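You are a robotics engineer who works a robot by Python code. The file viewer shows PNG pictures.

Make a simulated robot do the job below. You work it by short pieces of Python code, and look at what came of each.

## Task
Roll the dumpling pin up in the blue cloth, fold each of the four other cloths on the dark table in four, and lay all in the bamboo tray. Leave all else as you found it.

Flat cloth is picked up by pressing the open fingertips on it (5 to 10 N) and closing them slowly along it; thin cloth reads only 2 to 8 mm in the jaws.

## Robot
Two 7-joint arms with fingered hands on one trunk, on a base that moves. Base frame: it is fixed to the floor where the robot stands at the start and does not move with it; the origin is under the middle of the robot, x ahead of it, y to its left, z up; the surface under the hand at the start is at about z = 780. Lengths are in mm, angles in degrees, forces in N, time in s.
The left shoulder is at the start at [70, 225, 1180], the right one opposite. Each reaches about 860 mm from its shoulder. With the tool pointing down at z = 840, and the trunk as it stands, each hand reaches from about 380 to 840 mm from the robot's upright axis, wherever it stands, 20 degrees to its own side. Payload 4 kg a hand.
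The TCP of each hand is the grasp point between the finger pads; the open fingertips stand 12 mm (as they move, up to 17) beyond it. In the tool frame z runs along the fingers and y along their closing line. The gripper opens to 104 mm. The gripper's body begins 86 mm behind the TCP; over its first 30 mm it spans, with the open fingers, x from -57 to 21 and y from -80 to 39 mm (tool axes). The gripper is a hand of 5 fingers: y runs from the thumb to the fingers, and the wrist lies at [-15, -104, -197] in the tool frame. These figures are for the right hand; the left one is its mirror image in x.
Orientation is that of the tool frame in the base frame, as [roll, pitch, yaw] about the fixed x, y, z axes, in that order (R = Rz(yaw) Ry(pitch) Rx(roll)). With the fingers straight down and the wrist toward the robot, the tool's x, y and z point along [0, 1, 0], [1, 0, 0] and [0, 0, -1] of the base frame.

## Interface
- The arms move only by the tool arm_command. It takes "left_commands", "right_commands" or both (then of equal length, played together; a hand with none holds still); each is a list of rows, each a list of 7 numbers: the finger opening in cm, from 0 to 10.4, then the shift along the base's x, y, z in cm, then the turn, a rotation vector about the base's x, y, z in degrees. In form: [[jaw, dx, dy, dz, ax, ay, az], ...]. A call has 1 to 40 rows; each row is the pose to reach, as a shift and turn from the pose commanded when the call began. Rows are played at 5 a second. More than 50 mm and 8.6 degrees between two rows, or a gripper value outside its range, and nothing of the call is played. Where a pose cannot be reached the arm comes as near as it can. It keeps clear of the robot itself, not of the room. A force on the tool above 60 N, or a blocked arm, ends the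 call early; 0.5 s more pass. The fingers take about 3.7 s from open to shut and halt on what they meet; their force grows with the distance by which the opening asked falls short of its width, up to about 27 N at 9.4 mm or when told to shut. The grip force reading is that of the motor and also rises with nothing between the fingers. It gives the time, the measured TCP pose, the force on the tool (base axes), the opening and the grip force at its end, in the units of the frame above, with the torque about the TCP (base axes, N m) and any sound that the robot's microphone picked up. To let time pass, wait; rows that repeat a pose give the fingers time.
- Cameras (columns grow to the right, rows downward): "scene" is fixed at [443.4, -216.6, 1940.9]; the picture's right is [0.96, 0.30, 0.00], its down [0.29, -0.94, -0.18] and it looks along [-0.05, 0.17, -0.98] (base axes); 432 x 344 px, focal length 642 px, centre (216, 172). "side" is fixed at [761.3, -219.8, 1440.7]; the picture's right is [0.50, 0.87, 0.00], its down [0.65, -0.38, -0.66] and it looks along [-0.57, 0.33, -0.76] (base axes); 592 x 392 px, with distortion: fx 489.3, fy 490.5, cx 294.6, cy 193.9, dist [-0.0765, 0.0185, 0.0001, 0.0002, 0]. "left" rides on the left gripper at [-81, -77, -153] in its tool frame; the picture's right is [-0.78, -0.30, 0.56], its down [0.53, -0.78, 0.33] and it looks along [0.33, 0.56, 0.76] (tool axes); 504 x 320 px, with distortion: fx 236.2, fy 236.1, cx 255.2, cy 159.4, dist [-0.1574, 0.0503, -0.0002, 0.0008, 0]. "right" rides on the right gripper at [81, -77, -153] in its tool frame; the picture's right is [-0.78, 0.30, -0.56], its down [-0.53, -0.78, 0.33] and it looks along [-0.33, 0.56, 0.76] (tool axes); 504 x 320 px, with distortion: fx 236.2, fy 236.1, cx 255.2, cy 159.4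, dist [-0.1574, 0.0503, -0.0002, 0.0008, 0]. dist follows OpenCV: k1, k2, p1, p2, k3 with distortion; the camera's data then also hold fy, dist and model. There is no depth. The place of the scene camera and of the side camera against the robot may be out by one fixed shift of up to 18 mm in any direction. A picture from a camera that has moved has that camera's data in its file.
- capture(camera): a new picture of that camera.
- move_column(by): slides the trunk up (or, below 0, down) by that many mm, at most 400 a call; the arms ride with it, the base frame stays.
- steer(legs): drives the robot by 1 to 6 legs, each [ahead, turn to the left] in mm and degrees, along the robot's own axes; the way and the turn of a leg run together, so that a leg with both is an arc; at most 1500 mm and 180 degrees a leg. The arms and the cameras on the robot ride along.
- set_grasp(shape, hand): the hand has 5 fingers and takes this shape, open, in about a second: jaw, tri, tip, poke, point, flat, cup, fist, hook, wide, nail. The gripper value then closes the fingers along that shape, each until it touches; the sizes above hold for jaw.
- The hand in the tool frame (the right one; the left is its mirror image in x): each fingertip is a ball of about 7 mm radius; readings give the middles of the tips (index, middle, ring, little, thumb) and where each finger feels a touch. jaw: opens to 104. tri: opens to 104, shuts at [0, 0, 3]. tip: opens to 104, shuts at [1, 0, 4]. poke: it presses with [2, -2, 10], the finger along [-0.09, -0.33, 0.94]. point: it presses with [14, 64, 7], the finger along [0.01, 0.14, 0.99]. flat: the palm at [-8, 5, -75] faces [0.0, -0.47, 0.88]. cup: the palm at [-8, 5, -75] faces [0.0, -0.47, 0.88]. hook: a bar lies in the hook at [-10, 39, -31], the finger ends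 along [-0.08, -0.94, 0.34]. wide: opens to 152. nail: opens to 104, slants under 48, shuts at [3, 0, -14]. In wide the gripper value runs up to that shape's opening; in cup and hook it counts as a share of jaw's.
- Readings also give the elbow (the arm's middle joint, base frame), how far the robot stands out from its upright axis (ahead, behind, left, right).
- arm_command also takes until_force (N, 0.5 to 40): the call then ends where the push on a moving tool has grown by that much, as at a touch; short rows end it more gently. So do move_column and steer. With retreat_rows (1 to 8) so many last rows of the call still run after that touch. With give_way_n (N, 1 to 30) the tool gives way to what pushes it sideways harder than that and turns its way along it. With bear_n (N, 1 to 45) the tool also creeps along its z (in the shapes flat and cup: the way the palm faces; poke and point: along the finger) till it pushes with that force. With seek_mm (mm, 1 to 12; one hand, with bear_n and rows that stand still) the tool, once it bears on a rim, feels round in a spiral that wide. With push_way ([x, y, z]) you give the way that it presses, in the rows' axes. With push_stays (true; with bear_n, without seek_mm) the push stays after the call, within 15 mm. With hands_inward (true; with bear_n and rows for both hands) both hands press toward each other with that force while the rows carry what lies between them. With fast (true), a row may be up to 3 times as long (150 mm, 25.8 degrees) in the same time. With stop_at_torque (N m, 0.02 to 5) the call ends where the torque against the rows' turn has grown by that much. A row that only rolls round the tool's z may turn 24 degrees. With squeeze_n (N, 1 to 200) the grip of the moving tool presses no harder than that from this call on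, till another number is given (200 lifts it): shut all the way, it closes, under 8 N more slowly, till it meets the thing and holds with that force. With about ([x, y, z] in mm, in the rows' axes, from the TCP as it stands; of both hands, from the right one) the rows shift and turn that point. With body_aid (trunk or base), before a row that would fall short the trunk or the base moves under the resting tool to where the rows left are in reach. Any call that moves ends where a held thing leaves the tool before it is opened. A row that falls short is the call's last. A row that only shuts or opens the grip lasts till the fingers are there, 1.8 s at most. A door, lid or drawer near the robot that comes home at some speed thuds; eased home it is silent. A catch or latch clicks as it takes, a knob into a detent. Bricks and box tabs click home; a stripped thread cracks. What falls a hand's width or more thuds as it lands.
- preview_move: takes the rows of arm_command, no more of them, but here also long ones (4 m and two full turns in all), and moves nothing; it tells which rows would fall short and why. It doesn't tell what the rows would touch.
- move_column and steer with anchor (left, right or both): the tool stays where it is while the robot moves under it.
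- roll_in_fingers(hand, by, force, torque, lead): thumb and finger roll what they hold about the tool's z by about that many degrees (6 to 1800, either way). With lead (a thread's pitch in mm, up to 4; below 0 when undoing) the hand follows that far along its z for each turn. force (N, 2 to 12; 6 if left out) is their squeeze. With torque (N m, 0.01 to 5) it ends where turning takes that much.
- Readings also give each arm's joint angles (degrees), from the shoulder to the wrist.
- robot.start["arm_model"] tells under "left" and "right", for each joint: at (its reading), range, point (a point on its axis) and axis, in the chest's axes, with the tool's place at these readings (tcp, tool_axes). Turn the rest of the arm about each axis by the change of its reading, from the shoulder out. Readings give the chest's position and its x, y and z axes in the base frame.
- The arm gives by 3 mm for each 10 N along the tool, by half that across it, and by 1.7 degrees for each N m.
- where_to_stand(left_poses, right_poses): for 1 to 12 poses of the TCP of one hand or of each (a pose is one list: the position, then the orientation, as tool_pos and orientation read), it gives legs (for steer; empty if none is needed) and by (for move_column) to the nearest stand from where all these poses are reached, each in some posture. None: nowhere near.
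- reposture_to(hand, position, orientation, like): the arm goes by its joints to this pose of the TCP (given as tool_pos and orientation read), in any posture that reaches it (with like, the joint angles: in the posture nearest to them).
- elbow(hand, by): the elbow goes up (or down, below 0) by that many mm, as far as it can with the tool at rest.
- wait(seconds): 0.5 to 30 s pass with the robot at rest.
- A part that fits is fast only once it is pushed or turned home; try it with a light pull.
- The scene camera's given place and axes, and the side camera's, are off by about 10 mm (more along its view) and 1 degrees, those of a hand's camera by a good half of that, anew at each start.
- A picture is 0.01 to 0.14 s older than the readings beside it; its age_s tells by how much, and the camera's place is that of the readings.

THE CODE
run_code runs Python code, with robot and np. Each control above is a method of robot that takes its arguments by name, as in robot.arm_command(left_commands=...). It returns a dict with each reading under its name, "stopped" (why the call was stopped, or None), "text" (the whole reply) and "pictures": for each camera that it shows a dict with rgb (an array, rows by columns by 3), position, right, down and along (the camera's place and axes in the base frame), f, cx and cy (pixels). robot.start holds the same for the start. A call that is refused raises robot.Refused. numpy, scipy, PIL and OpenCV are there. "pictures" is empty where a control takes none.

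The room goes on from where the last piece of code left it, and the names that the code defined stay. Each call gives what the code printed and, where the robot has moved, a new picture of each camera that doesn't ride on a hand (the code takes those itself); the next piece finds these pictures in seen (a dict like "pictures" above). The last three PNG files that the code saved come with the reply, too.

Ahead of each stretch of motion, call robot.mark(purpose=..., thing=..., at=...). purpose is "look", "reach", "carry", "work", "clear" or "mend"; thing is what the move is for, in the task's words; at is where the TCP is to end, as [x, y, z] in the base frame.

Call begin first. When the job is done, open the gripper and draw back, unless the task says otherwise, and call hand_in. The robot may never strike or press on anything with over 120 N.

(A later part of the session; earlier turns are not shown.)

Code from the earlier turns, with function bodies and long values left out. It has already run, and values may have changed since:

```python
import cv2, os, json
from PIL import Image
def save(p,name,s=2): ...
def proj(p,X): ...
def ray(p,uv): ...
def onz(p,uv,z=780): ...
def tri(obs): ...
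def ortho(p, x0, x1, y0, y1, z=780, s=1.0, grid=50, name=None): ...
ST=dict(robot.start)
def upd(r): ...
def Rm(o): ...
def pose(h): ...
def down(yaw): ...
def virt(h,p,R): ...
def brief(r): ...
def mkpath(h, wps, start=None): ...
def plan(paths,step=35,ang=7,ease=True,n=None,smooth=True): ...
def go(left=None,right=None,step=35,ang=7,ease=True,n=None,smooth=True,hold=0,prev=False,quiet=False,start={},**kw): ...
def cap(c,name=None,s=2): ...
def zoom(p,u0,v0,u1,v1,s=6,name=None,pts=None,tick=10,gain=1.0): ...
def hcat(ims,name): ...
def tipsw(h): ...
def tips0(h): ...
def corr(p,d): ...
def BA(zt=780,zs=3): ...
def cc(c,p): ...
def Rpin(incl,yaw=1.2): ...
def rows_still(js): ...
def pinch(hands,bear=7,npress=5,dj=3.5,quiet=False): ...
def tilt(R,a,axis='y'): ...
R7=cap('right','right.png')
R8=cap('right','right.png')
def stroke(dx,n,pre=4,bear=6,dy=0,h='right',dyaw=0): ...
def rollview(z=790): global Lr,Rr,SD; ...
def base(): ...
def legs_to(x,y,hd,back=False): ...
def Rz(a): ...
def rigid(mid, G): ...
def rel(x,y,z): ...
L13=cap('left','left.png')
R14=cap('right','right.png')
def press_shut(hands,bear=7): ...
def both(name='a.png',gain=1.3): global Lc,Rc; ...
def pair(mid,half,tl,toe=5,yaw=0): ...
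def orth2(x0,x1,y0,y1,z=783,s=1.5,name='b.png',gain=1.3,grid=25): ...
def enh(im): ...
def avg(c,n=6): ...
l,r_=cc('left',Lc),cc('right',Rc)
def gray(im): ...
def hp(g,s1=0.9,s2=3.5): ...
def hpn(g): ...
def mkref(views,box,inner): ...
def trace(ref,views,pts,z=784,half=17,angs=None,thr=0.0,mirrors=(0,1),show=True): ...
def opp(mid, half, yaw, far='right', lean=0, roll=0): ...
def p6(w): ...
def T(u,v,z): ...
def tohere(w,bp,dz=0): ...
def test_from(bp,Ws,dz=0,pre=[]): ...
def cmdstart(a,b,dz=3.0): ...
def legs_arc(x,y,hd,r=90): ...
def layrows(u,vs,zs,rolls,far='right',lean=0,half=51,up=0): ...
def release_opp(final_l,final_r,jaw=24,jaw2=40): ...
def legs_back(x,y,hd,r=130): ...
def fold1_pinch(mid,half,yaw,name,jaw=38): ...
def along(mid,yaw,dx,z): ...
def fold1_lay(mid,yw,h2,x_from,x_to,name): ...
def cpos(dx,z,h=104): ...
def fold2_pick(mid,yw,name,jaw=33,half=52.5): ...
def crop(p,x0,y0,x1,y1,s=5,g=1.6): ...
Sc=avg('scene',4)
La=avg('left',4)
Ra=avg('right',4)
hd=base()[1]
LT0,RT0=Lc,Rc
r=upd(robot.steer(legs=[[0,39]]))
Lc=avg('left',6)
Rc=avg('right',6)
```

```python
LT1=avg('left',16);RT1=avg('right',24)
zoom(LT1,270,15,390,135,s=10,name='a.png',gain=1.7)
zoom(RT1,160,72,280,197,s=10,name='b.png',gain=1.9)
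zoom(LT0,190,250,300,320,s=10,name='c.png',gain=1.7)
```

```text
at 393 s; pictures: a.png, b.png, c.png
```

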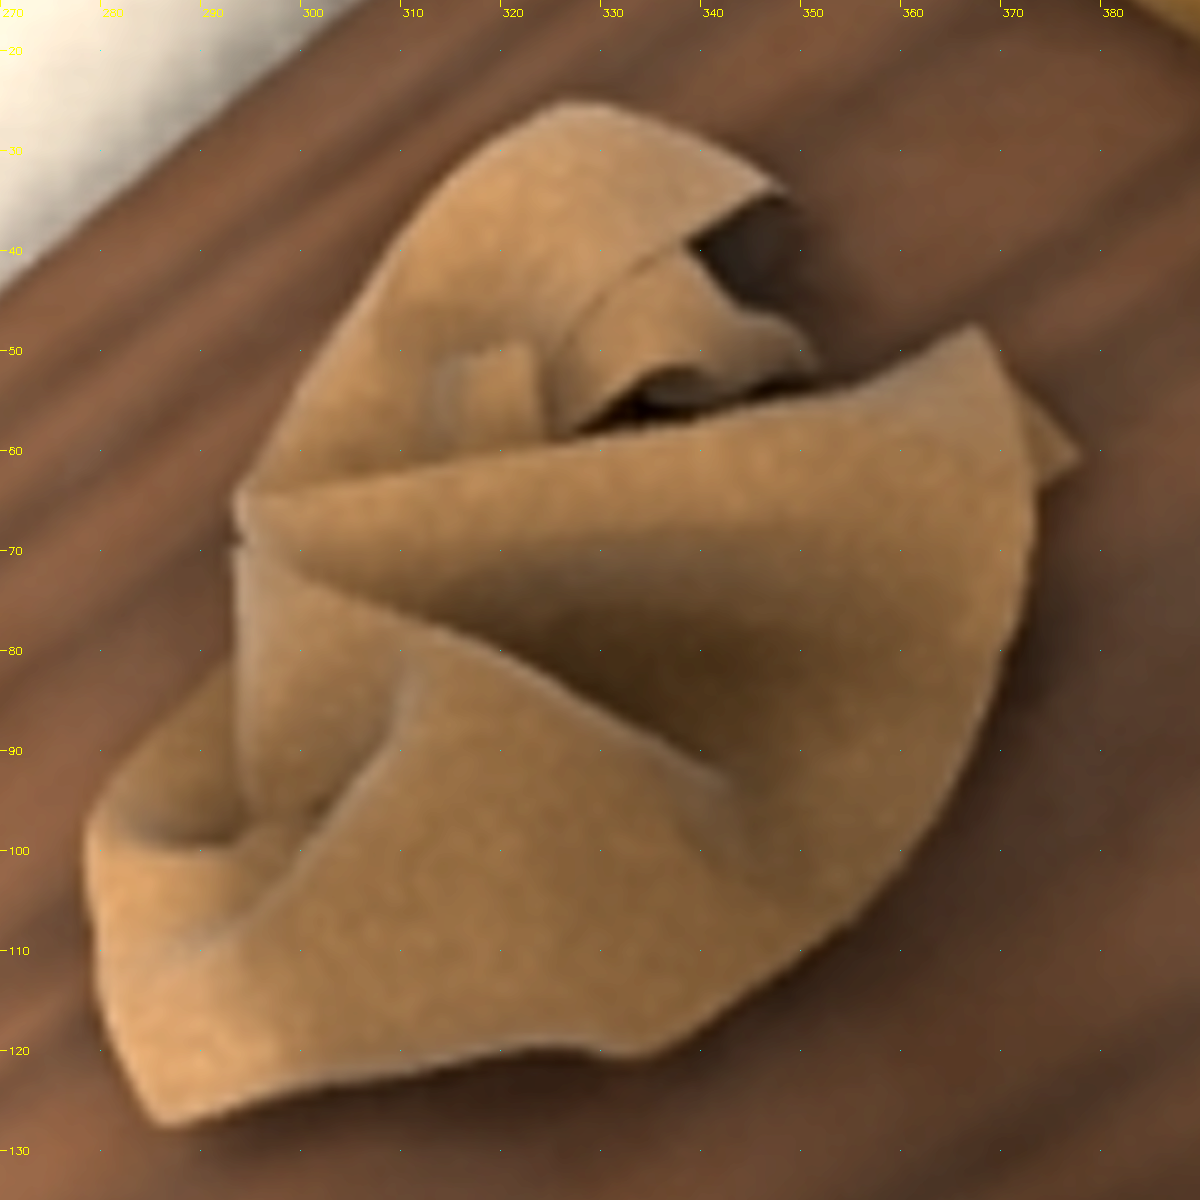

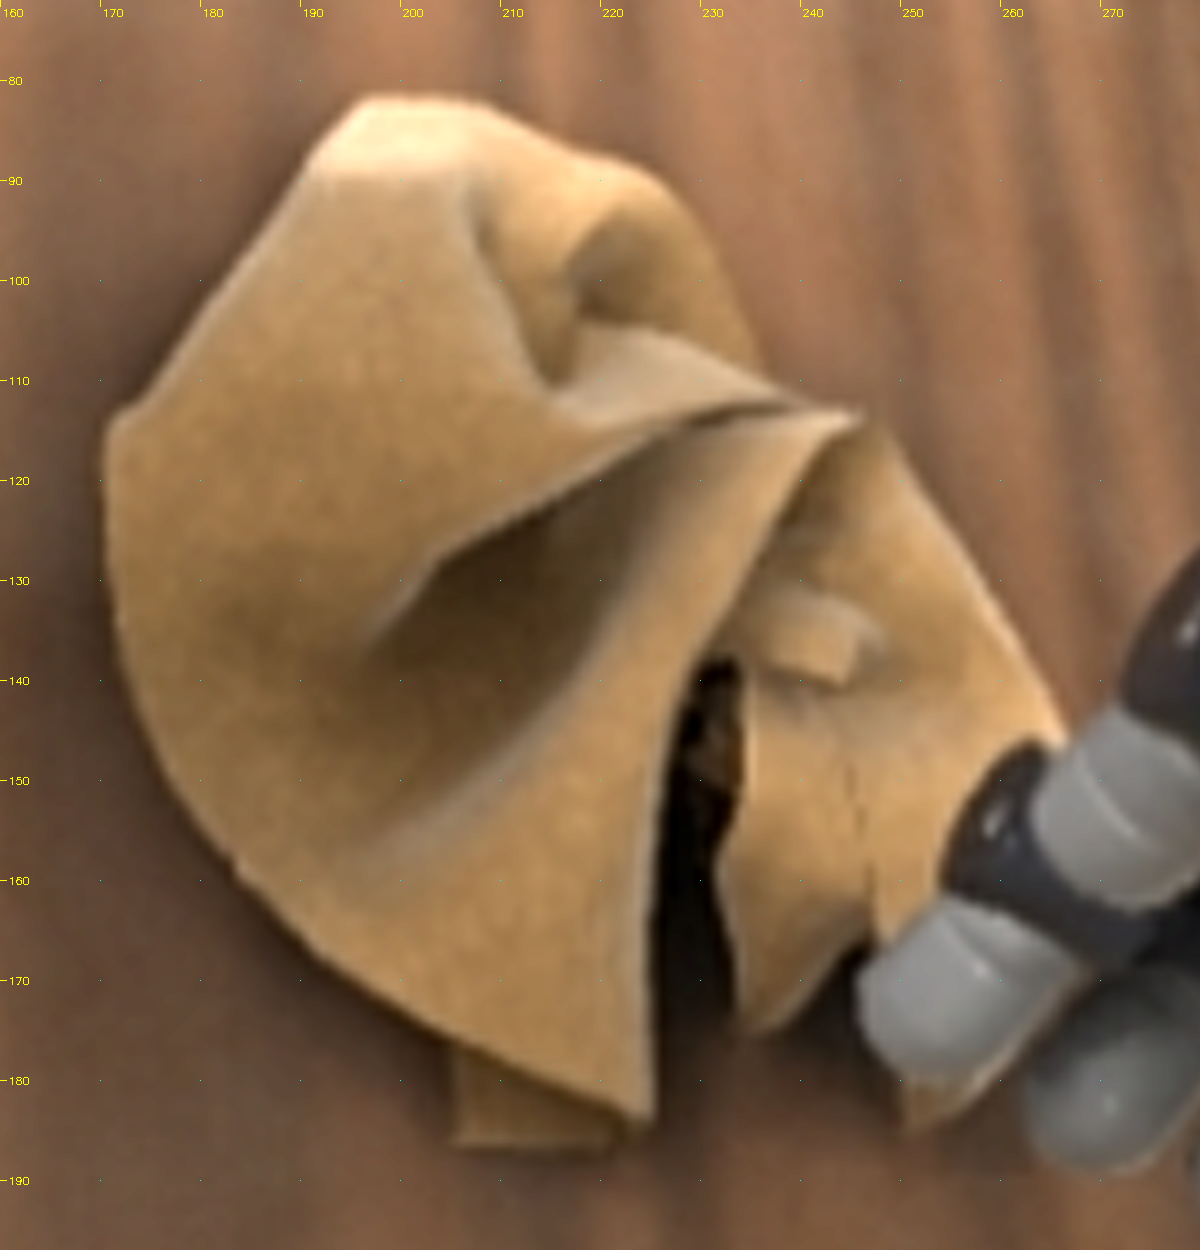

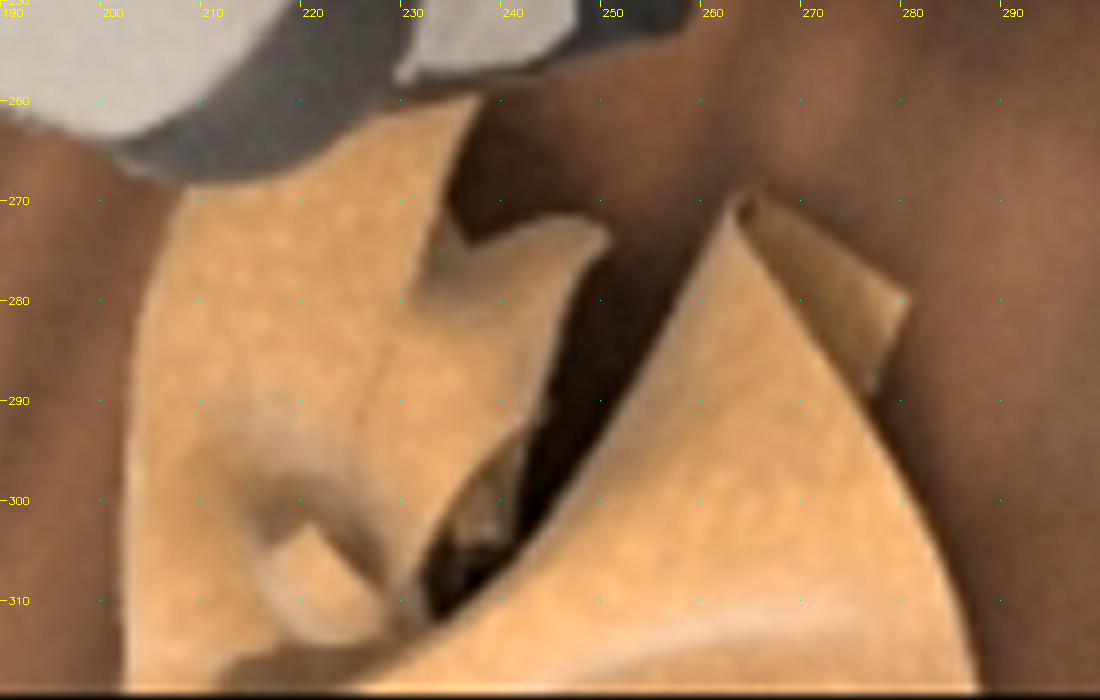

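```python
pics={k:v for k,v in globals().items() if isinstance(v,dict) and 'rgb' in v and 'position' in v}
out=[]
seenpos=[]
for k,p in pics.items():
    try:
        uv=proj(p,np.array([[830,340,800.]]))[0]
    except Exception as e: continue
    H,W_=np.asarray(p['rgb']).shape[:2]
    if 0<uv[0]<W_ and 0<uv[1]<H:
        print(k,np.round(p['position']),uv.round(),round(np.linalg.norm(p['position']-[830,340,800])))
```

```text
c [ 599.  777. 1053.] [180. 100.] 555
L2 [ 392.  196. 1193.] [237. 119.] 606
R3 [ 333.  469. 1092.] [299.  77.] 591
L4 [ 374.  695. 1153.] [297.   8.] 677
R4 [356. 587. 948.] [384.  81.] 554
R5 [287. 461. 978.] [363.  68.] 584
R6 [288. 462. 945.] [375.  60.] 574
R7 [434. 466. 977.] [408.  42.] 451
R8 [ 392.  479. 1014.] [336.  88.] 507
L9 [ 479.  747. 1052.] [230.  25.] 594
R9 [260. 588. 948.] [292. 132.] 639
Lr [ 479.  747. 1053.] [230.  25.] 594
R10 [ 529.  461. 1012.] [321. 137.] 388
R11 [ 446.  465. 1059.] [366.  88.] 480
L12 [625. -12. 978.] [ 60. 242.] 445
L13 [ 592.   62. 1153.] [202. 255.] 508
R14 [ 601.  514. 1150.] [272. 206.] 453
Lc [ 534.  372. 1133.] [329.  80.] 447
Rc [ 658.  148. 1134.] [219. 130.] 421
l [ 512.  719. 1093.] [294.   5.] 575
r_ [ 523.  485. 1088.] [322. 246.] 445
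Ra [741.  53. 972.] [326.  54.] 346
Rcc [ 711.  -97. 1148.] [248.  71.] 571
LT1 [ 534.  372. 1133.] [329.  80.] 447
RT1 [ 658.  148. 1134.] [219. 130.] 421
at 393 s; pictures: none, as the robot has not moved
```

```python
def cropat(p,X=[845,345,800.],mm=130,size=520,g=1.5):
    uv=proj(p,np.array([X]))[0]; d=np.linalg.norm(p['position']-X); r=mm*p['f']/d*1.1
    M=np.array([[size/(2*r),0,-(uv[0]-r)*size/(2*r)],[0,size/(2*r),-(uv[1]-r)*size/(2*r)]])
    a=cv2.warpAffine(np.asarray(p['rgb']).astype(np.float32),M,(size,size),flags=cv2.INTER_CUBIC)
    return np.clip(a*g,0,255).astype(np.uint8)
names=['c','R7','R10','R14','r_','L12','L13','Ra','R8']
ims=[cropat(pics[k]) for k in names]
for im,k in zip(ims,names): cv2.putText(im,k,(5,20),0,.7,(0,255,255),2)
Image.fromarray(np.vstack([np.hstack(ims[i:i+3]) for i in (0,3,6)])).save('a.png')
```

```text
at 393 s; pictures: a.png
```

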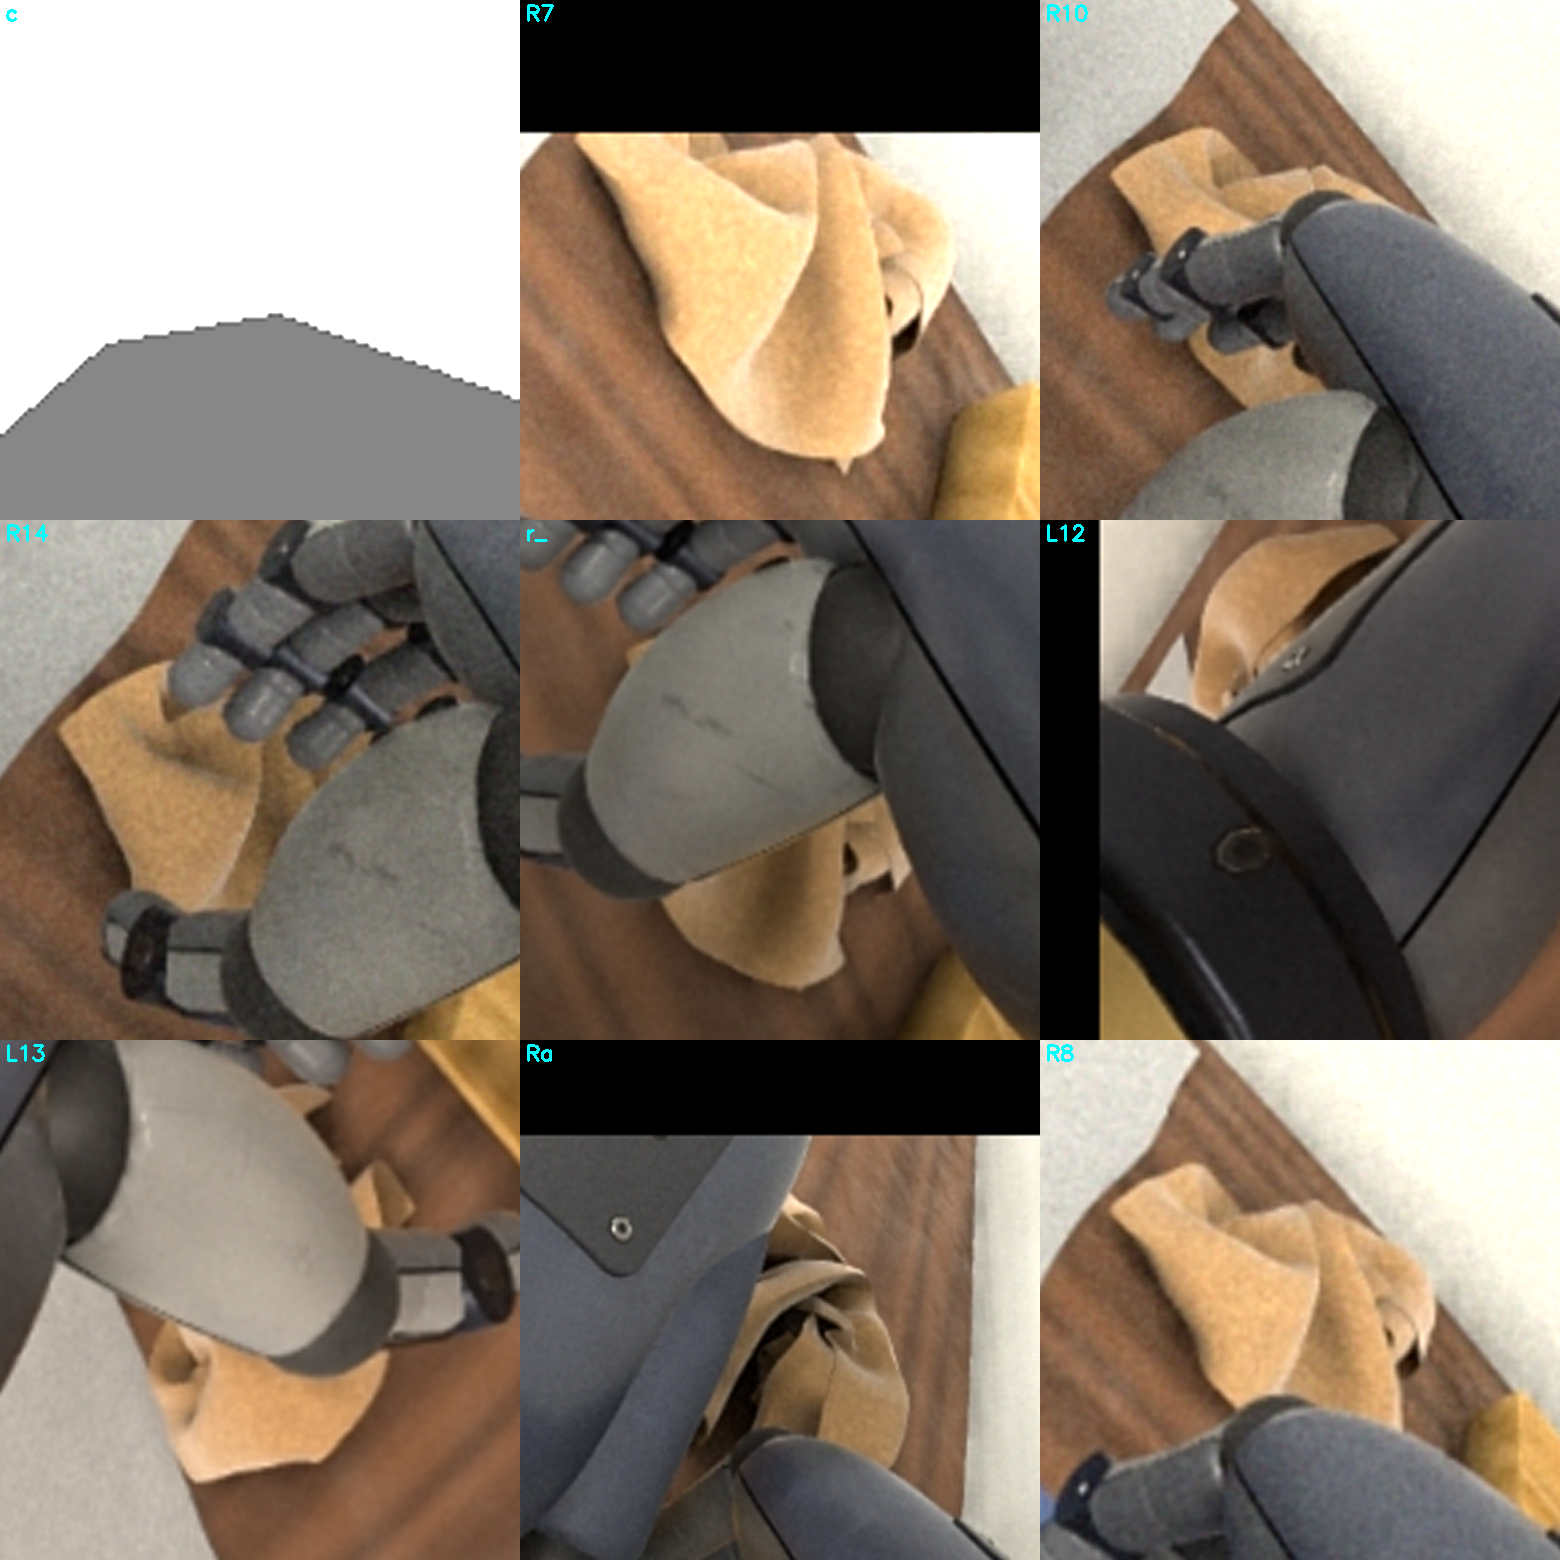

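```python
A,B,C0_=cc('left',LT1),cc('right',RT1),cc('left',LT0)
P={'C1':[(378,60.8),(205,186.5),(281,279.8)],
   'loop':[(367.3,47.5),(225,184),(263.5,269.5)],
   'C2':[(323,49),(244.2,140.7),(221,302.2)],
   'C2b':[(315,50.5),(248.5,136.5),(215.5,306)],
   'C3':[(352,52),(234,176),(251,274)],
   'C4':[(349,35),(251,185),(238,259.5)],
   'apex':[(293.5,64.5),(246,113.5),None],
   'kink':[(333,121),(171,114.5),None],
   'tip':[(286,128),(193,85),None]}
for k,v in P.items():
    X,res=tri([(p,uv) for p,uv in zip((A,B,C0_),v) if uv]); print(k,X.round(1),res)
Ra_=Ra
zoom(Ra_,280,10,400,140,s=9,name='a.png',gain=2.0)
```

```text
C1 [814.7 241.  779.7] [array([0.2, 0.1]), array([ 1. , -0.6]), array([0.9, 0.1])]
loop [844.7 241.6 790.9] [array([-0.1,  0.1]), array([0.4, 0.7]), array([0.1, 0.8])]
C2 [865.8 308.2 829.9] [array([-0.2, -0.1]), array([ 0.4, -0.2]), array([0.8, 0. ])]
C2b [874.9 319.6 828.9] [array([0.3, 0.1]), array([-0.4, -1.1]), array([ 0. , -1.2])]
C3 [868.6 262.4 779.5] [array([-0.3, -0.2]), array([-0.4, -0.6]), array([ 0.4, -0.7])]
C4 [895.  247.5 793.4] [array([ 0.5, -0.1]), array([ 0.2, -2.8]), array([ 1.3, -2.1])]
apex [877.4 364.4 828.6] [array([0.6, 0.5]), array([ 0.7, -0.4])]
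kink [756.9 361.6 782.1] [array([0.9, 0.5]), array([ 0.9, -0.5])]
tip [799.7 439.2 779.1] [array([1.8, 1.1]), array([ 1.8, -1.1])]
at 393 s; pictures: a.png
```

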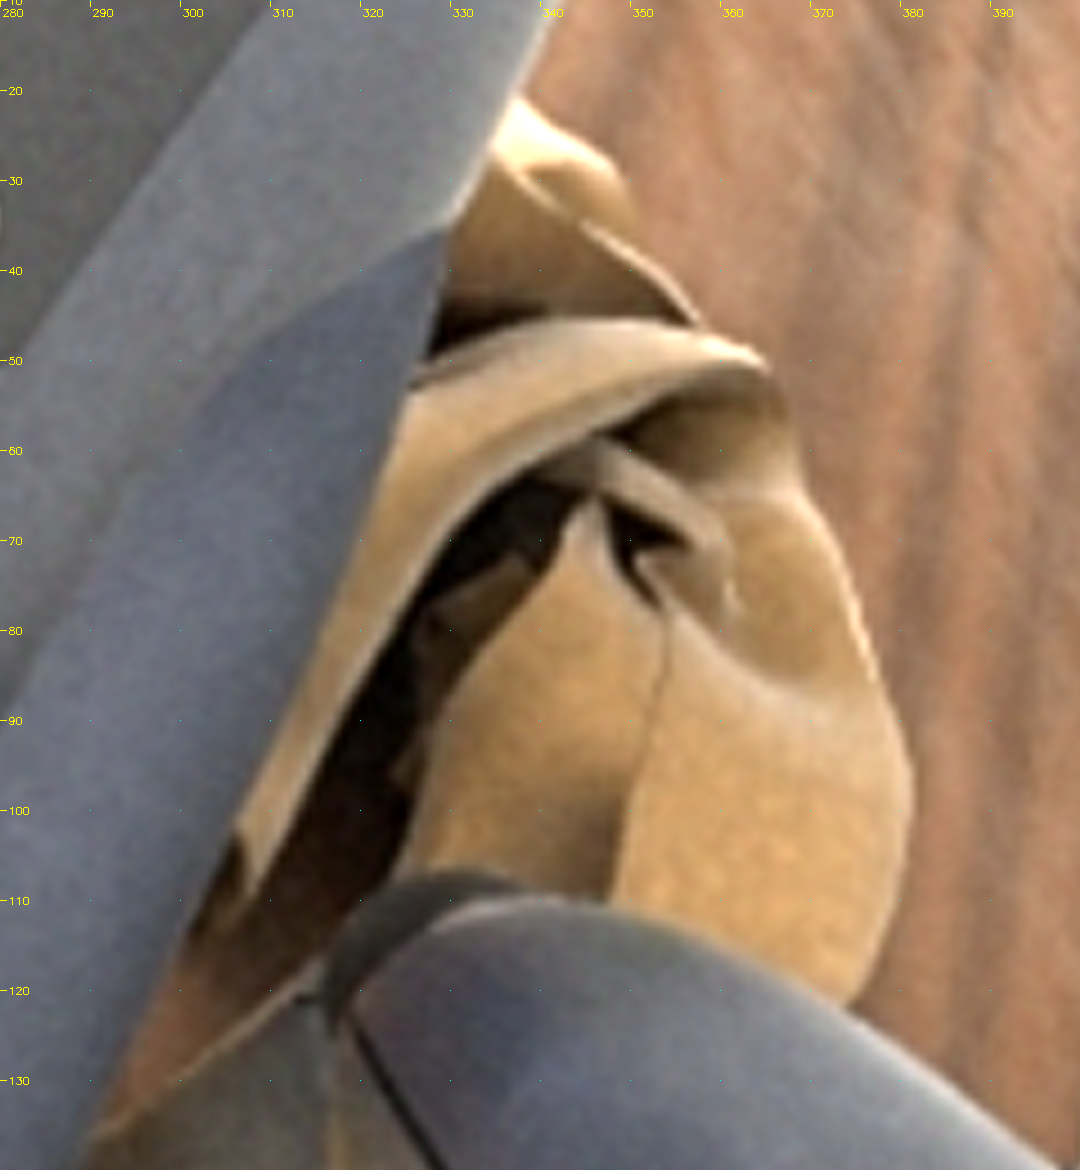

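```python
views={'LT1':cc('left',LT1),'RT1':cc('right',RT1),'LT0':cc('left',LT0),'R7':cc('right',R7),'R8':cc('right',R8),'R14':cc('right',R14),'r_':cc('right',r_),'L13':cc('left',L13),'Ra':cc('right',Ra_)}
for k,v in views.items(): print(k,v['position'].round())
def ovl(p,z,x0=730,x1=970,y0=220,y1=460,s=2.2):
    return np.clip(ortho(p,x0,x1,y0,y1,z=z,s=s,grid=25)*1.3,0,255).astype(np.uint8)
rows_=[np.hstack([ovl(views[k],z) for k in ('LT1','RT1','R7')]) for z in (783,)]
rows_+=[np.hstack([ovl(views[k],783) for k in ('LT0','r_','R14')])]
Image.fromarray(np.vstack(rows_)).save('a.png')
```

```text
LT1 [ 531.  364. 1133.]
RT1 [ 664.  148. 1129.]
LT0 [ 673.  120. 1133.]
R7 [436. 461. 971.]
R8 [ 395.  474. 1009.]
R14 [ 604.  509. 1145.]
r_ [ 529.  482. 1084.]
L13 [ 587.   56. 1153.]
Ra [747.  55. 968.]
at 393 s; pictures: a.png
```

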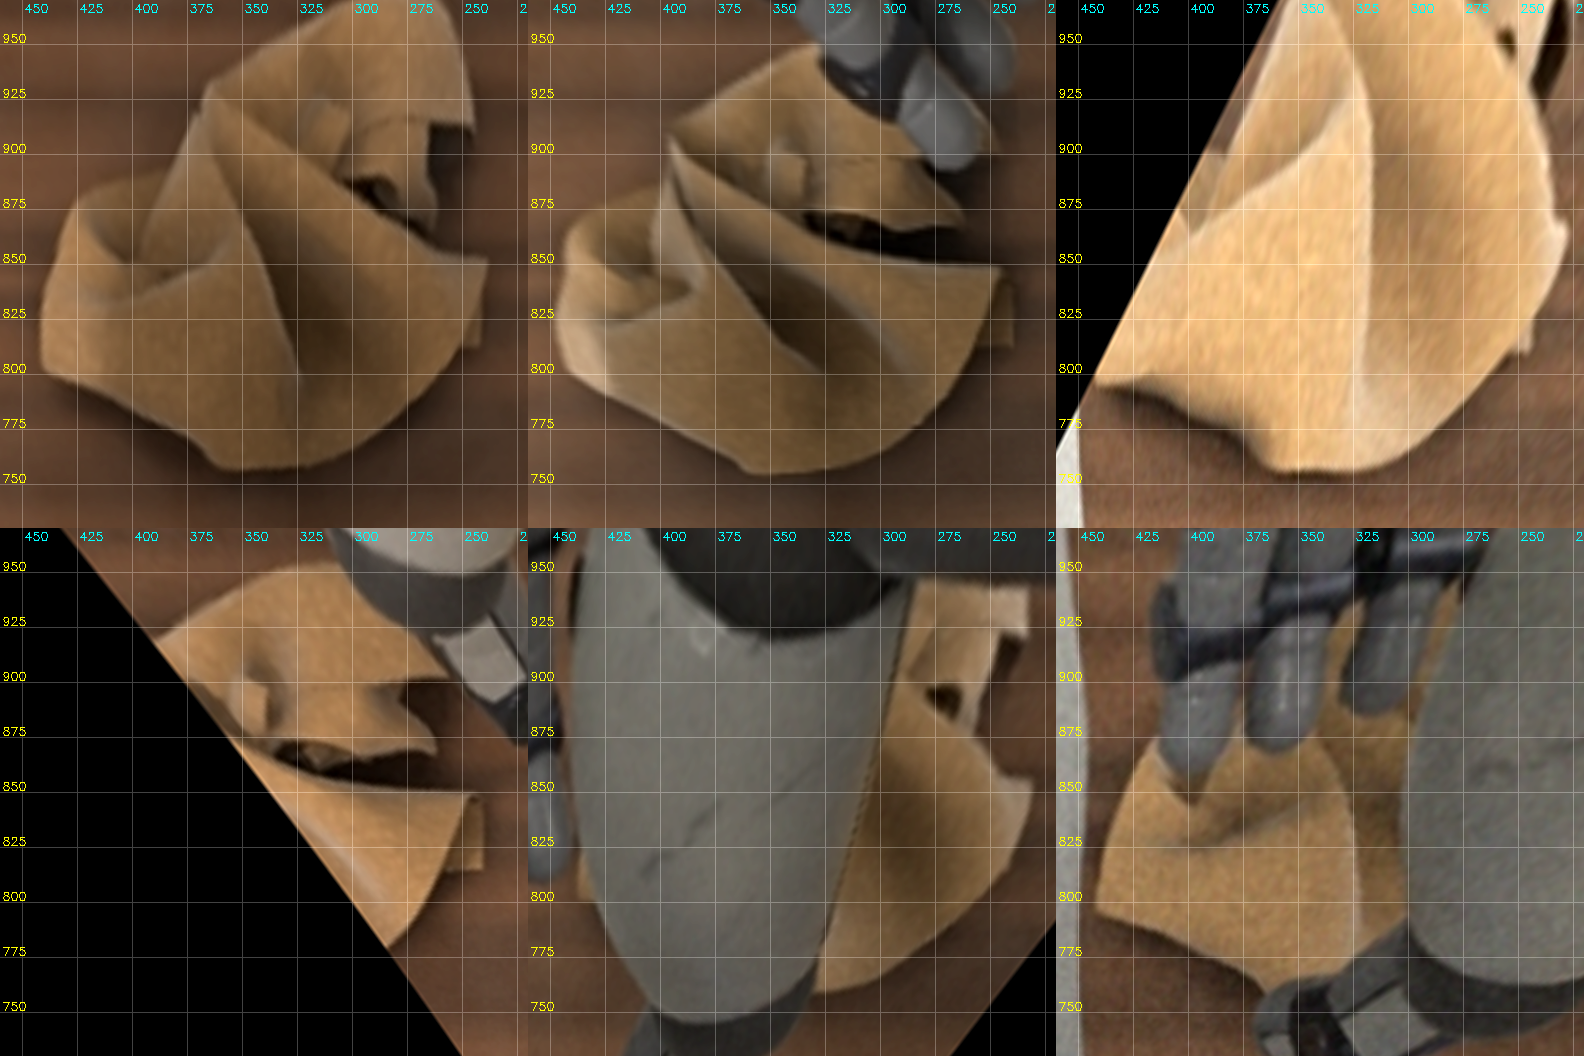

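```python
def fy(az): return down(az+90)   # fingers toward azimuth az
c0=np.array([797,440.]); e=np.array([-.46,-.89]); n_=np.array([.89,-.46])
tp=c0+24*e+13*n_; print(tp)
for az in (243,250,260,270):
    wl=[(np.r_[tp+[-60,40],930],fy(az+35),26),(np.r_[tp,860],fy(az),26),(np.r_[tp,796],fy(az),26)]
    print(az,end=' '); go(left=wl,prev=True)
```

```text
[797.53 412.66]
243 20 rows: left hand would fall short: row 15, 16, 17, 18, 19, 20 (row 15: the arm is stretched; short by 9.0 mm and 3.0 degrees; no clear posture reaches the last pose from here; it does with the base 100.0 mm ahead and 0.0 to the left and the trunk moved by -150.0; with body_aid the robot looks for a place from which the rows are in reach)
250 19 rows: left hand would fall short: row 15, 16, 17, 18, 19 (row 15: the arm is stretched; short by 20.0 mm and 6.0 degrees; no clear posture reaches the last pose from here; it does with the base 100.0 mm ahead and 0.0 to the left and the trunk moved by -150.0; it does with the tool turned by [13.0, -27.0, 0.0] degrees about the base axes; with body_aid the robot looks for a place from which the rows are in reach)
260 18 rows: left hand would fall short: row 14, 15, 16, 17, 18 (row 14: the arm is stretched; short by 6.0 mm and 2.0 degrees; no clear posture reaches the last pose from here; it does with the base 100.0 mm ahead and 0.0 to the left; it does with the tool turned by [17.0, -25.0, 0.0] degrees about the base axes; with body_aid the robot looks for a place from which the rows are in reach)
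270 16 rows: left hand would fall short: row 13, 14, 15, 16 (row 13: the arm is stretched; short by 6.0 mm and 2.0 degrees; no clear posture reaches the last pose from here; it does with the base 100.0 mm ahead and 0.0 to the left; it does with the tool turned by [21.0, -21.0, 0.0] degrees about the base axes; with body_aid the robot looks for a place from which the rows are in reach)
at 393 s; pictures: scene, side
```

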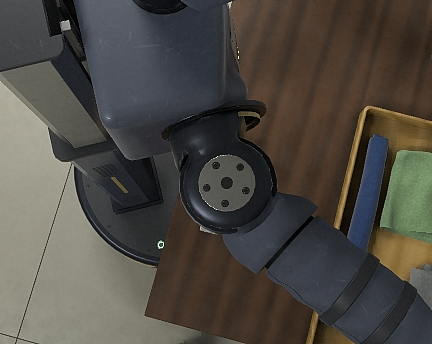

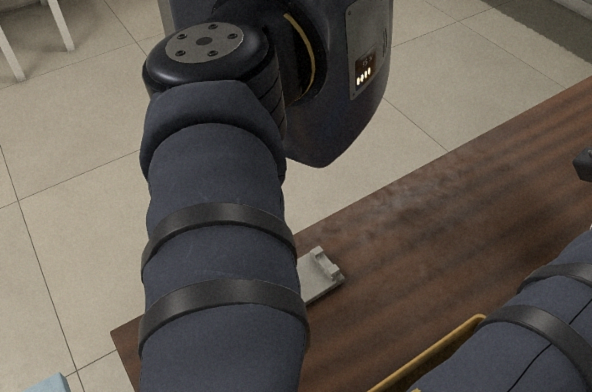

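```python
def uv_(az): return np.array([np.cos(np.radians(az)),np.sin(np.radians(az))])
for az in (285,295,305):
    tp=c0+26*uv_(298)
    wl=[(np.r_[tp+[-60,30],925],fy(az+25),24),(np.r_[tp,860],fy(az),24),(np.r_[tp,790],fy(az),24),(np.r_[tp,830],fy(az),24),([590,490,830],fy(az+50),24)]
    print(az,end=' '); go(left=wl,prev=True)
```

```text
285 25 rows: left hand would fall short: row 13, 14, 15, 16, 17 (row 13: the arm is stretched; short by 6.0 mm and 1.0 degrees; another posture of the arm reaches the last pose; with body_aid the robot looks for a place from which the rows are in reach)
295 23 rows: left hand would fall short: row 13 (row 13: the arm is stretched; short by 7.0 mm and 0.0 degrees; another posture of the arm reaches the last pose; with body_aid the robot looks for a place from which the rows are in reach)
305 22 rows: every row is in reach
at 393 s; pictures: scene, side
```

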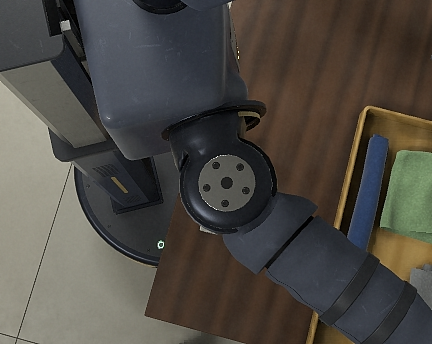

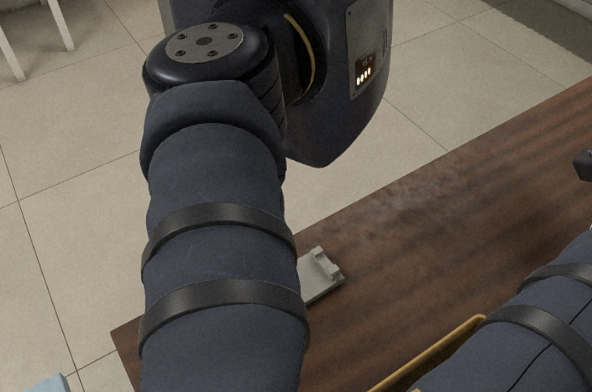

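```python
azL=307
tp=c0+26*uv_(300)
wl=[(np.r_[tp+[-70,25],915],fy(azL+18),24),(np.r_[tp+[-8,3],852],fy(azL),24)]
robot.mark(purpose='reach',thing='tan cloth: free corner',at=[*tp.round(),795])
go(left=wl,step=28)
LT2=avg('left',8);RT2=avg('right',8)
both()
zoom(LT2,200,110,360,270,s=7,name='b.png',gain=1.5)
```

```text
t=395.1 stopped=None
 L [801.1, 420.4, 851.5] [179.8, 0.1, 37.2] F=[-1.7, 0.3, 0.8] open=25.2 grip=0.1
 R [765.6, 176.6, 980.5] [-179.9, -0.1, 151.4] F=[-0.8, -0.2, -0.5] open=38.4 grip=0.0
  left joints allow a turn about the tool's z of: [20.0, -30.0]
at 395 s; pictures: scene, side, a.png, b.png
```

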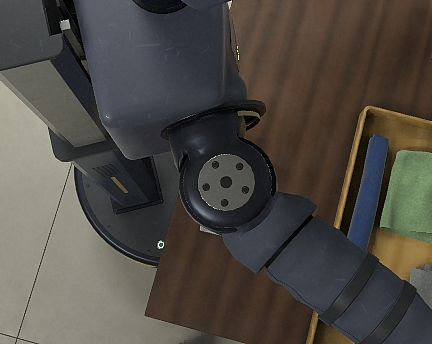

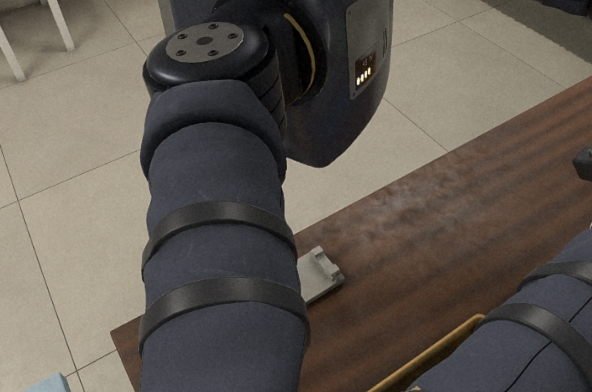

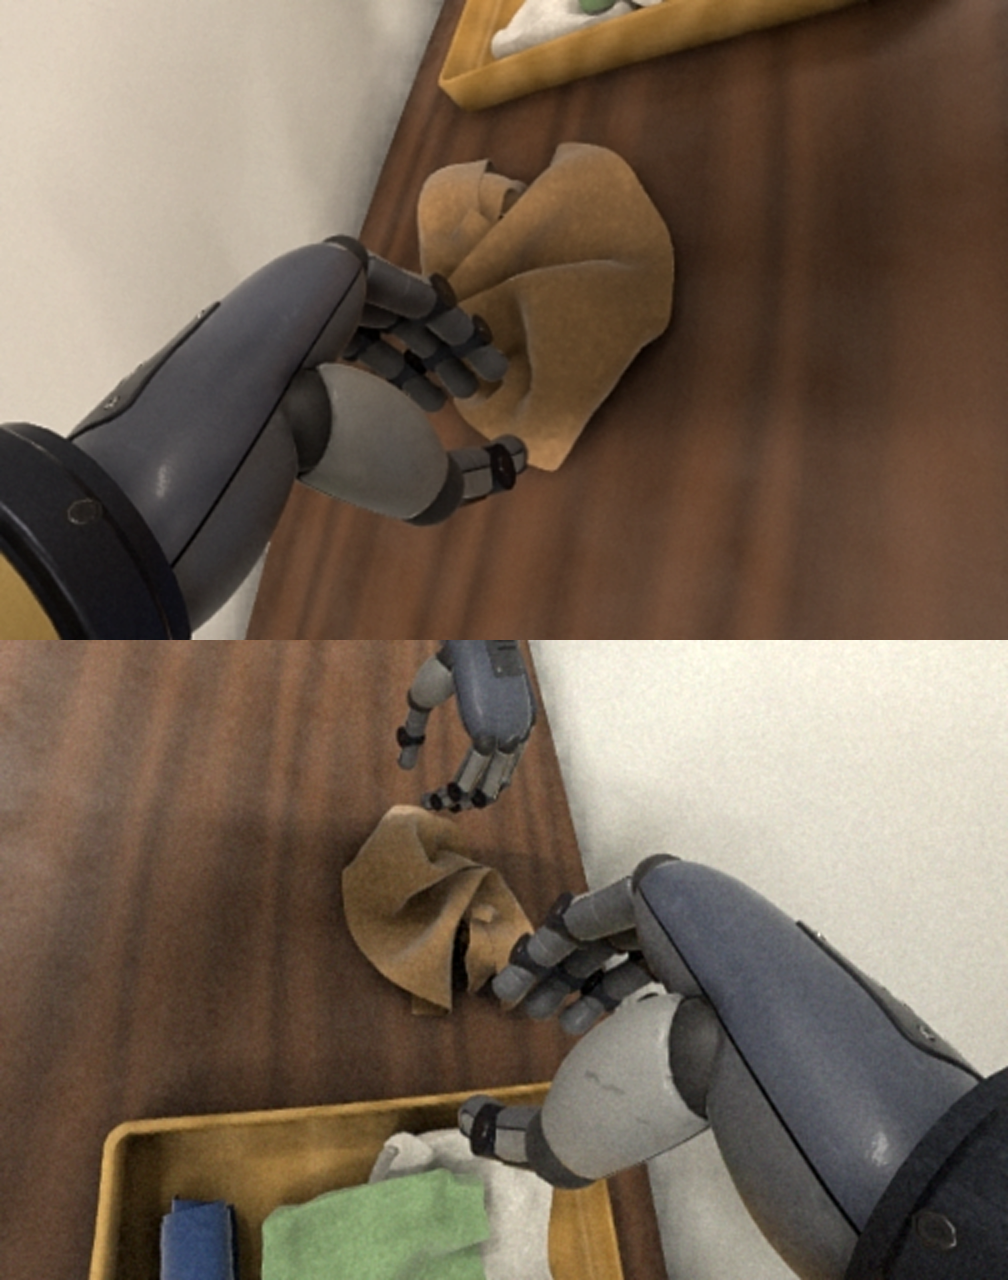

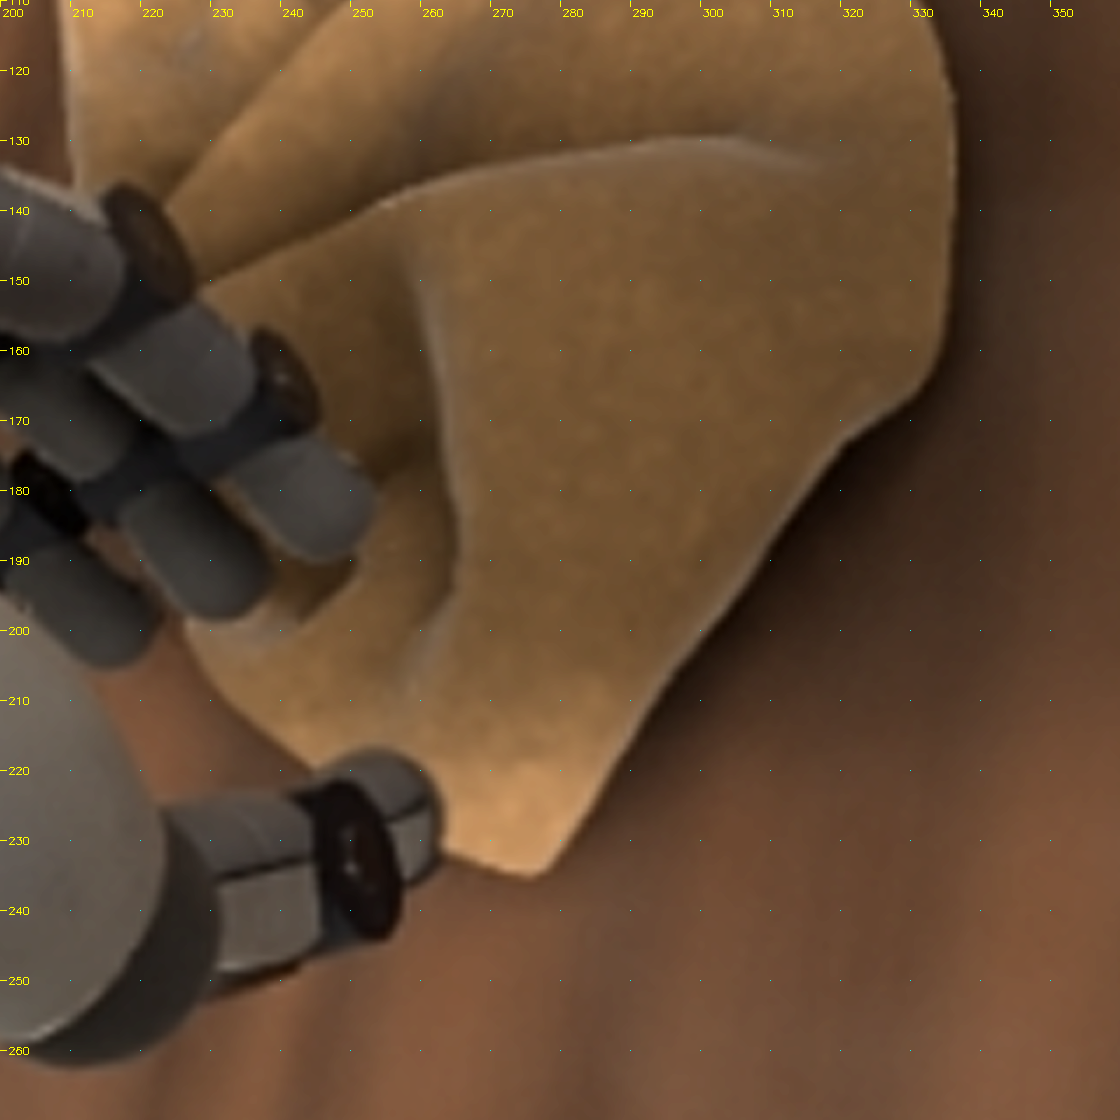

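```python
views['LT2']=cc('left',LT2)
def tanmask(p):
    a=np.asarray(p['rgb']).astype(np.float32); a=cv2.GaussianBlur(a,(0,0),.5)
    return a
# contour points picked in RT1 (true edge), depth chosen by best edge response in other views
def gradmag(p):
    a=np.log(np.asarray(p['rgb']).astype(np.float32)[...,1]+8); a=cv2.GaussianBlur(a,(0,0),.7)
    return np.hypot(cv2.Sobel(a,cv2.CV_32F,1,0),cv2.Sobel(a,cv2.CV_32F,0,1))
from scipy.ndimage import map_coordinates
GM={k:gradmag(views[k]) for k in ('LT1','RT1','R7','LT2','R8')}
ptsL=[(367.3,47.5),(371,55),(373,65),(372,76),(368,88),(362,99),(355,107),(346,113.5),(339,118.5),(333,121),(326,119.5),(318,120.7),(310,122.3),(302,123.5),(294,126),(286,128)]
E=[]
for uv in ptsL:
    zs=np.arange(778,815,.5); X=np.array([onz(views['LT1'],uv,z)[0] for z in zs])
    sc={k:map_coordinates(GM[k],proj(views[k],X)[:,::-1].T,order=1) for k in ('RT1','R7','LT2','R8')}
    print(uv,{k:zs[np.argmax(v)] for k,v in sc.items()})
    E.append(X[np.argmax(sum(v/v.max() for v in sc.values()))])
E=np.array(E);print(E.round(),np.linalg.norm(np.diff(E,axis=0),axis=1).sum())
print(tri([(views['LT1'],(286,128)),(views['LT2'],(277,235))]))
```

```text
(367.3, 47.5) {'RT1': 794.0, 'R7': 793.5, 'LT2': 786.5, 'R8': 802.5}
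(371, 55) {'RT1': 796.5, 'R7': 799.5, 'LT2': 797.5, 'R8': 807.0}
(373, 65) {'RT1': 793.0, 'R7': 781.0, 'LT2': 796.5, 'R8': 799.0}
(372, 76) {'RT1': 786.0, 'R7': 793.5, 'LT2': 789.5, 'R8': 789.0}
(368, 88) {'RT1': 779.0, 'R7': 786.0, 'LT2': 781.5, 'R8': 798.5}
(362, 99) {'RT1': 790.5, 'R7': 781.0, 'LT2': 781.0, 'R8': 797.5}
(355, 107) {'RT1': 788.5, 'R7': 781.0, 'LT2': 780.5, 'R8': 781.0}
(346, 113.5) {'RT1': 786.5, 'R7': 782.5, 'LT2': 783.5, 'R8': 814.5}
(339, 118.5) {'RT1': 788.5, 'R7': 783.0, 'LT2': 783.5, 'R8': 782.0}
(333, 121) {'RT1': 784.5, 'R7': 782.5, 'LT2': 785.5, 'R8': 781.0}
(326, 119.5) {'RT1': 791.0, 'R7': 781.0, 'LT2': 814.5, 'R8': 780.0}
(318, 120.7) {'RT1': 791.5, 'R7': 783.5, 'LT2': 797.5, 'R8': 782.5}
(310, 122.3) {'RT1': 790.0, 'R7': 781.5, 'LT2': 796.0, 'R8': 781.5}
(302, 123.5) {'RT1': 791.5, 'R7': 783.5, 'LT2': 794.5, 'R8': 782.0}
(294, 126) {'RT1': 788.5, 'R7': 783.0, 'LT2': 786.0, 'R8': 782.0}
(286, 128) {'RT1': 784.0, 'R7': 779.5, 'LT2': 786.5, 'R8': 780.5}
[[842. 242. 794.]
 [820. 249. 798.]
 [800. 258. 796.]
 [787. 269. 790.]
 [776. 285. 783.]
 [765. 303. 782.]
 [759. 320. 781.]
 [757. 338. 784.]
 [756. 352. 784.]
 [758. 362. 782.]
 [770. 371. 781.]
 [769. 383. 792.]
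 [783. 397. 782.]
 [789. 410. 784.]
 [794. 425. 784.]
 [803. 441. 780.]] 267.7773860790268
(array([803.43672689, 441.31153907, 779.88878325]), [array([-0. ,  0.1]), array([-0.1, -0.1])])
at 395 s; pictures: none, as the robot has not moved
```

```python
azL=309
tp=np.array([803,441.])+23*uv_(296); print(tp)
wl=[(np.r_[tp,825],fy(azL),24),(np.r_[tp,796],fy(azL),24)]
r=go(left=wl+[(np.r_[tp,788],fy(azL),24)],prev=True,step=10)
if 'every row is in reach' in r['text']:
    go(left=wl,step=16)
    robot.mark(purpose='work',thing='tan cloth: spread it by its corner',at=[590,490,830])
    press_shut(['left'],bear=7)
    both()
```

```text
[813.08253638 420.32773694]
8 rows: every row is in reach
t=396.5 stopped=None
 L [813.8, 420.4, 796.3] [-179.6, 0.0, 38.5] F=[-1.0, -0.3, 0.1] open=25.2 grip=0.0
 R [766.1, 176.1, 980.3] [-179.9, -0.1, 151.3] F=[-1.0, 1.1, -0.7] open=38.4 grip=0.0
  left joints allow a turn about the tool's z of: [0.0, -30.0]
t=399.5 stopped=None
 L [814.6, 420.5, 793.0] [-179.8, -0.1, 38.6] F=[-0.2, 1.0, 7.6] open=0.0 grip=27.7
 R [765.6, 175.9, 980.6] [-179.9, -0.1, 151.3] F=[0.2, 0.8, -0.1] open=38.4 grip=0.2
  left joints allow a turn about the tool's z of: [0.0, -30.0]
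at 399 s; pictures: scene, side, a.png
```

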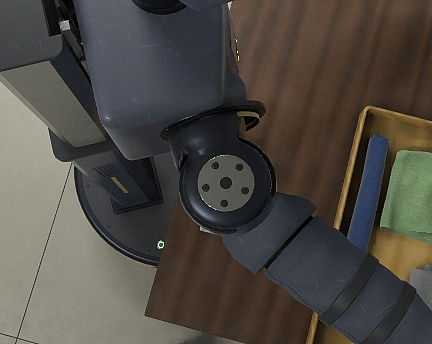

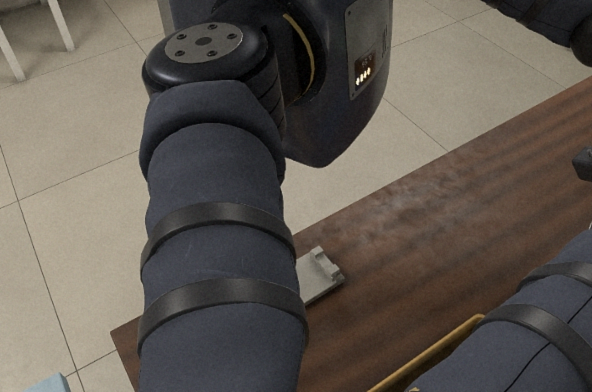

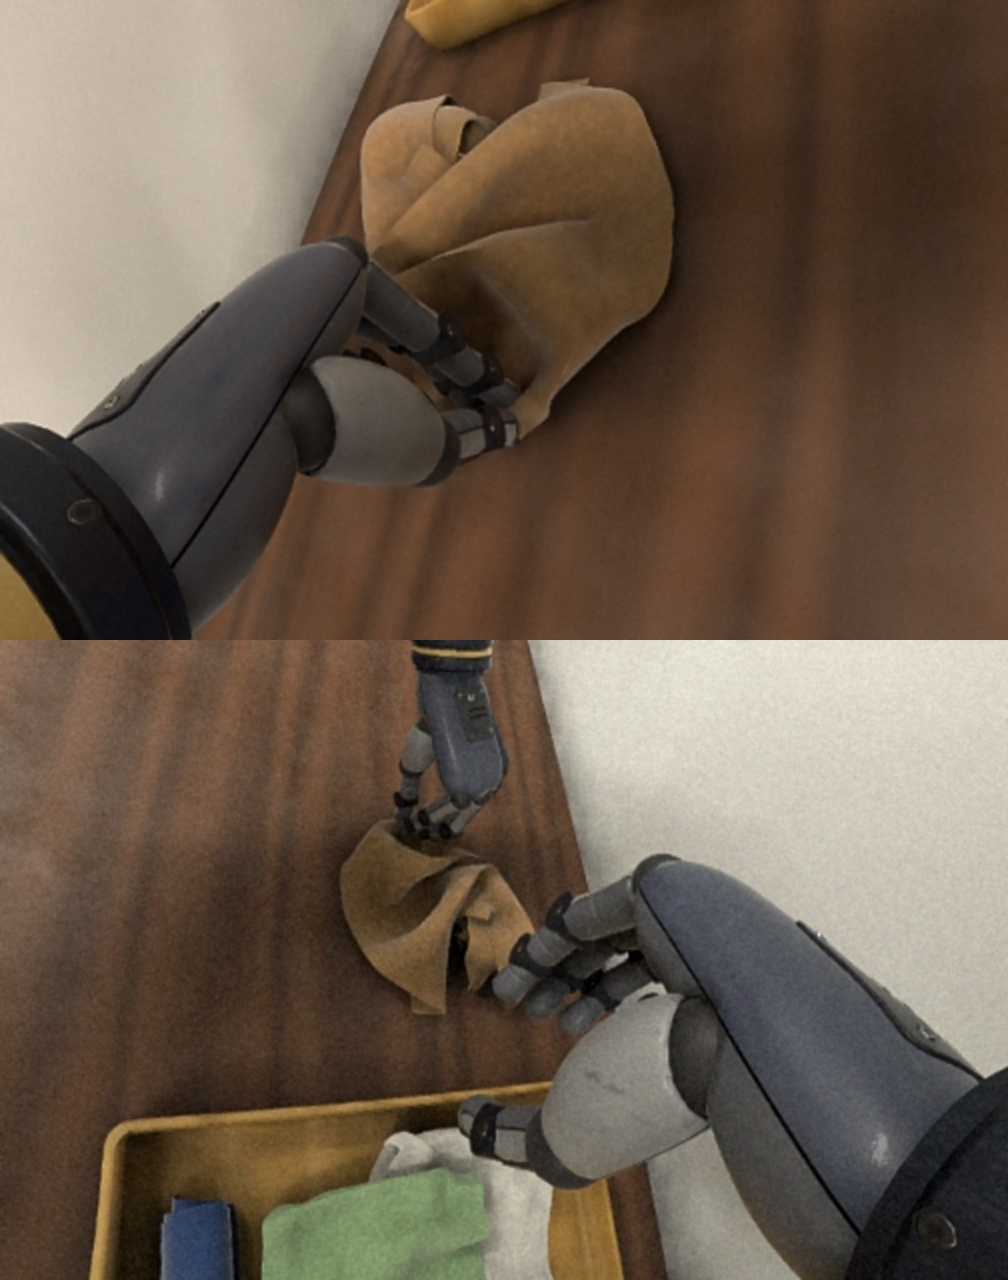

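```python
p0=pose('left')[0]
wl=[(np.r_[tp+[-4,1],825],fy(azL)),([760,440,852],fy(315)),([655,465,850],fy(325))]
r=go(left=wl,prev=True)
if 'every row is in reach' in r['text']:
    go(left=wl,step=14,start={'left':(np.r_[tp,p0[2]-2.5],fy(azL))})
Lc=avg('left',4);Rc=avg('right',4)
both()
orth2(600,1000,180,540,z=785,s=2.1)
```

```text
7 rows: every row is in reach
t=403.1 stopped=None
 L [655.3, 465.1, 849.6] [-179.8, -0.2, 54.5] F=[0.1, -0.6, -1.4] open=0.0 grip=26.7
 R [765.8, 176.2, 980.3] [-179.9, -0.1, 151.3] F=[-0.8, 1.8, -0.6] open=38.4 grip=0.2
  left joints allow a turn about the tool's z of: [150.0, -10.0]
at 403 s; pictures: scene, side, a.png, b.png
```

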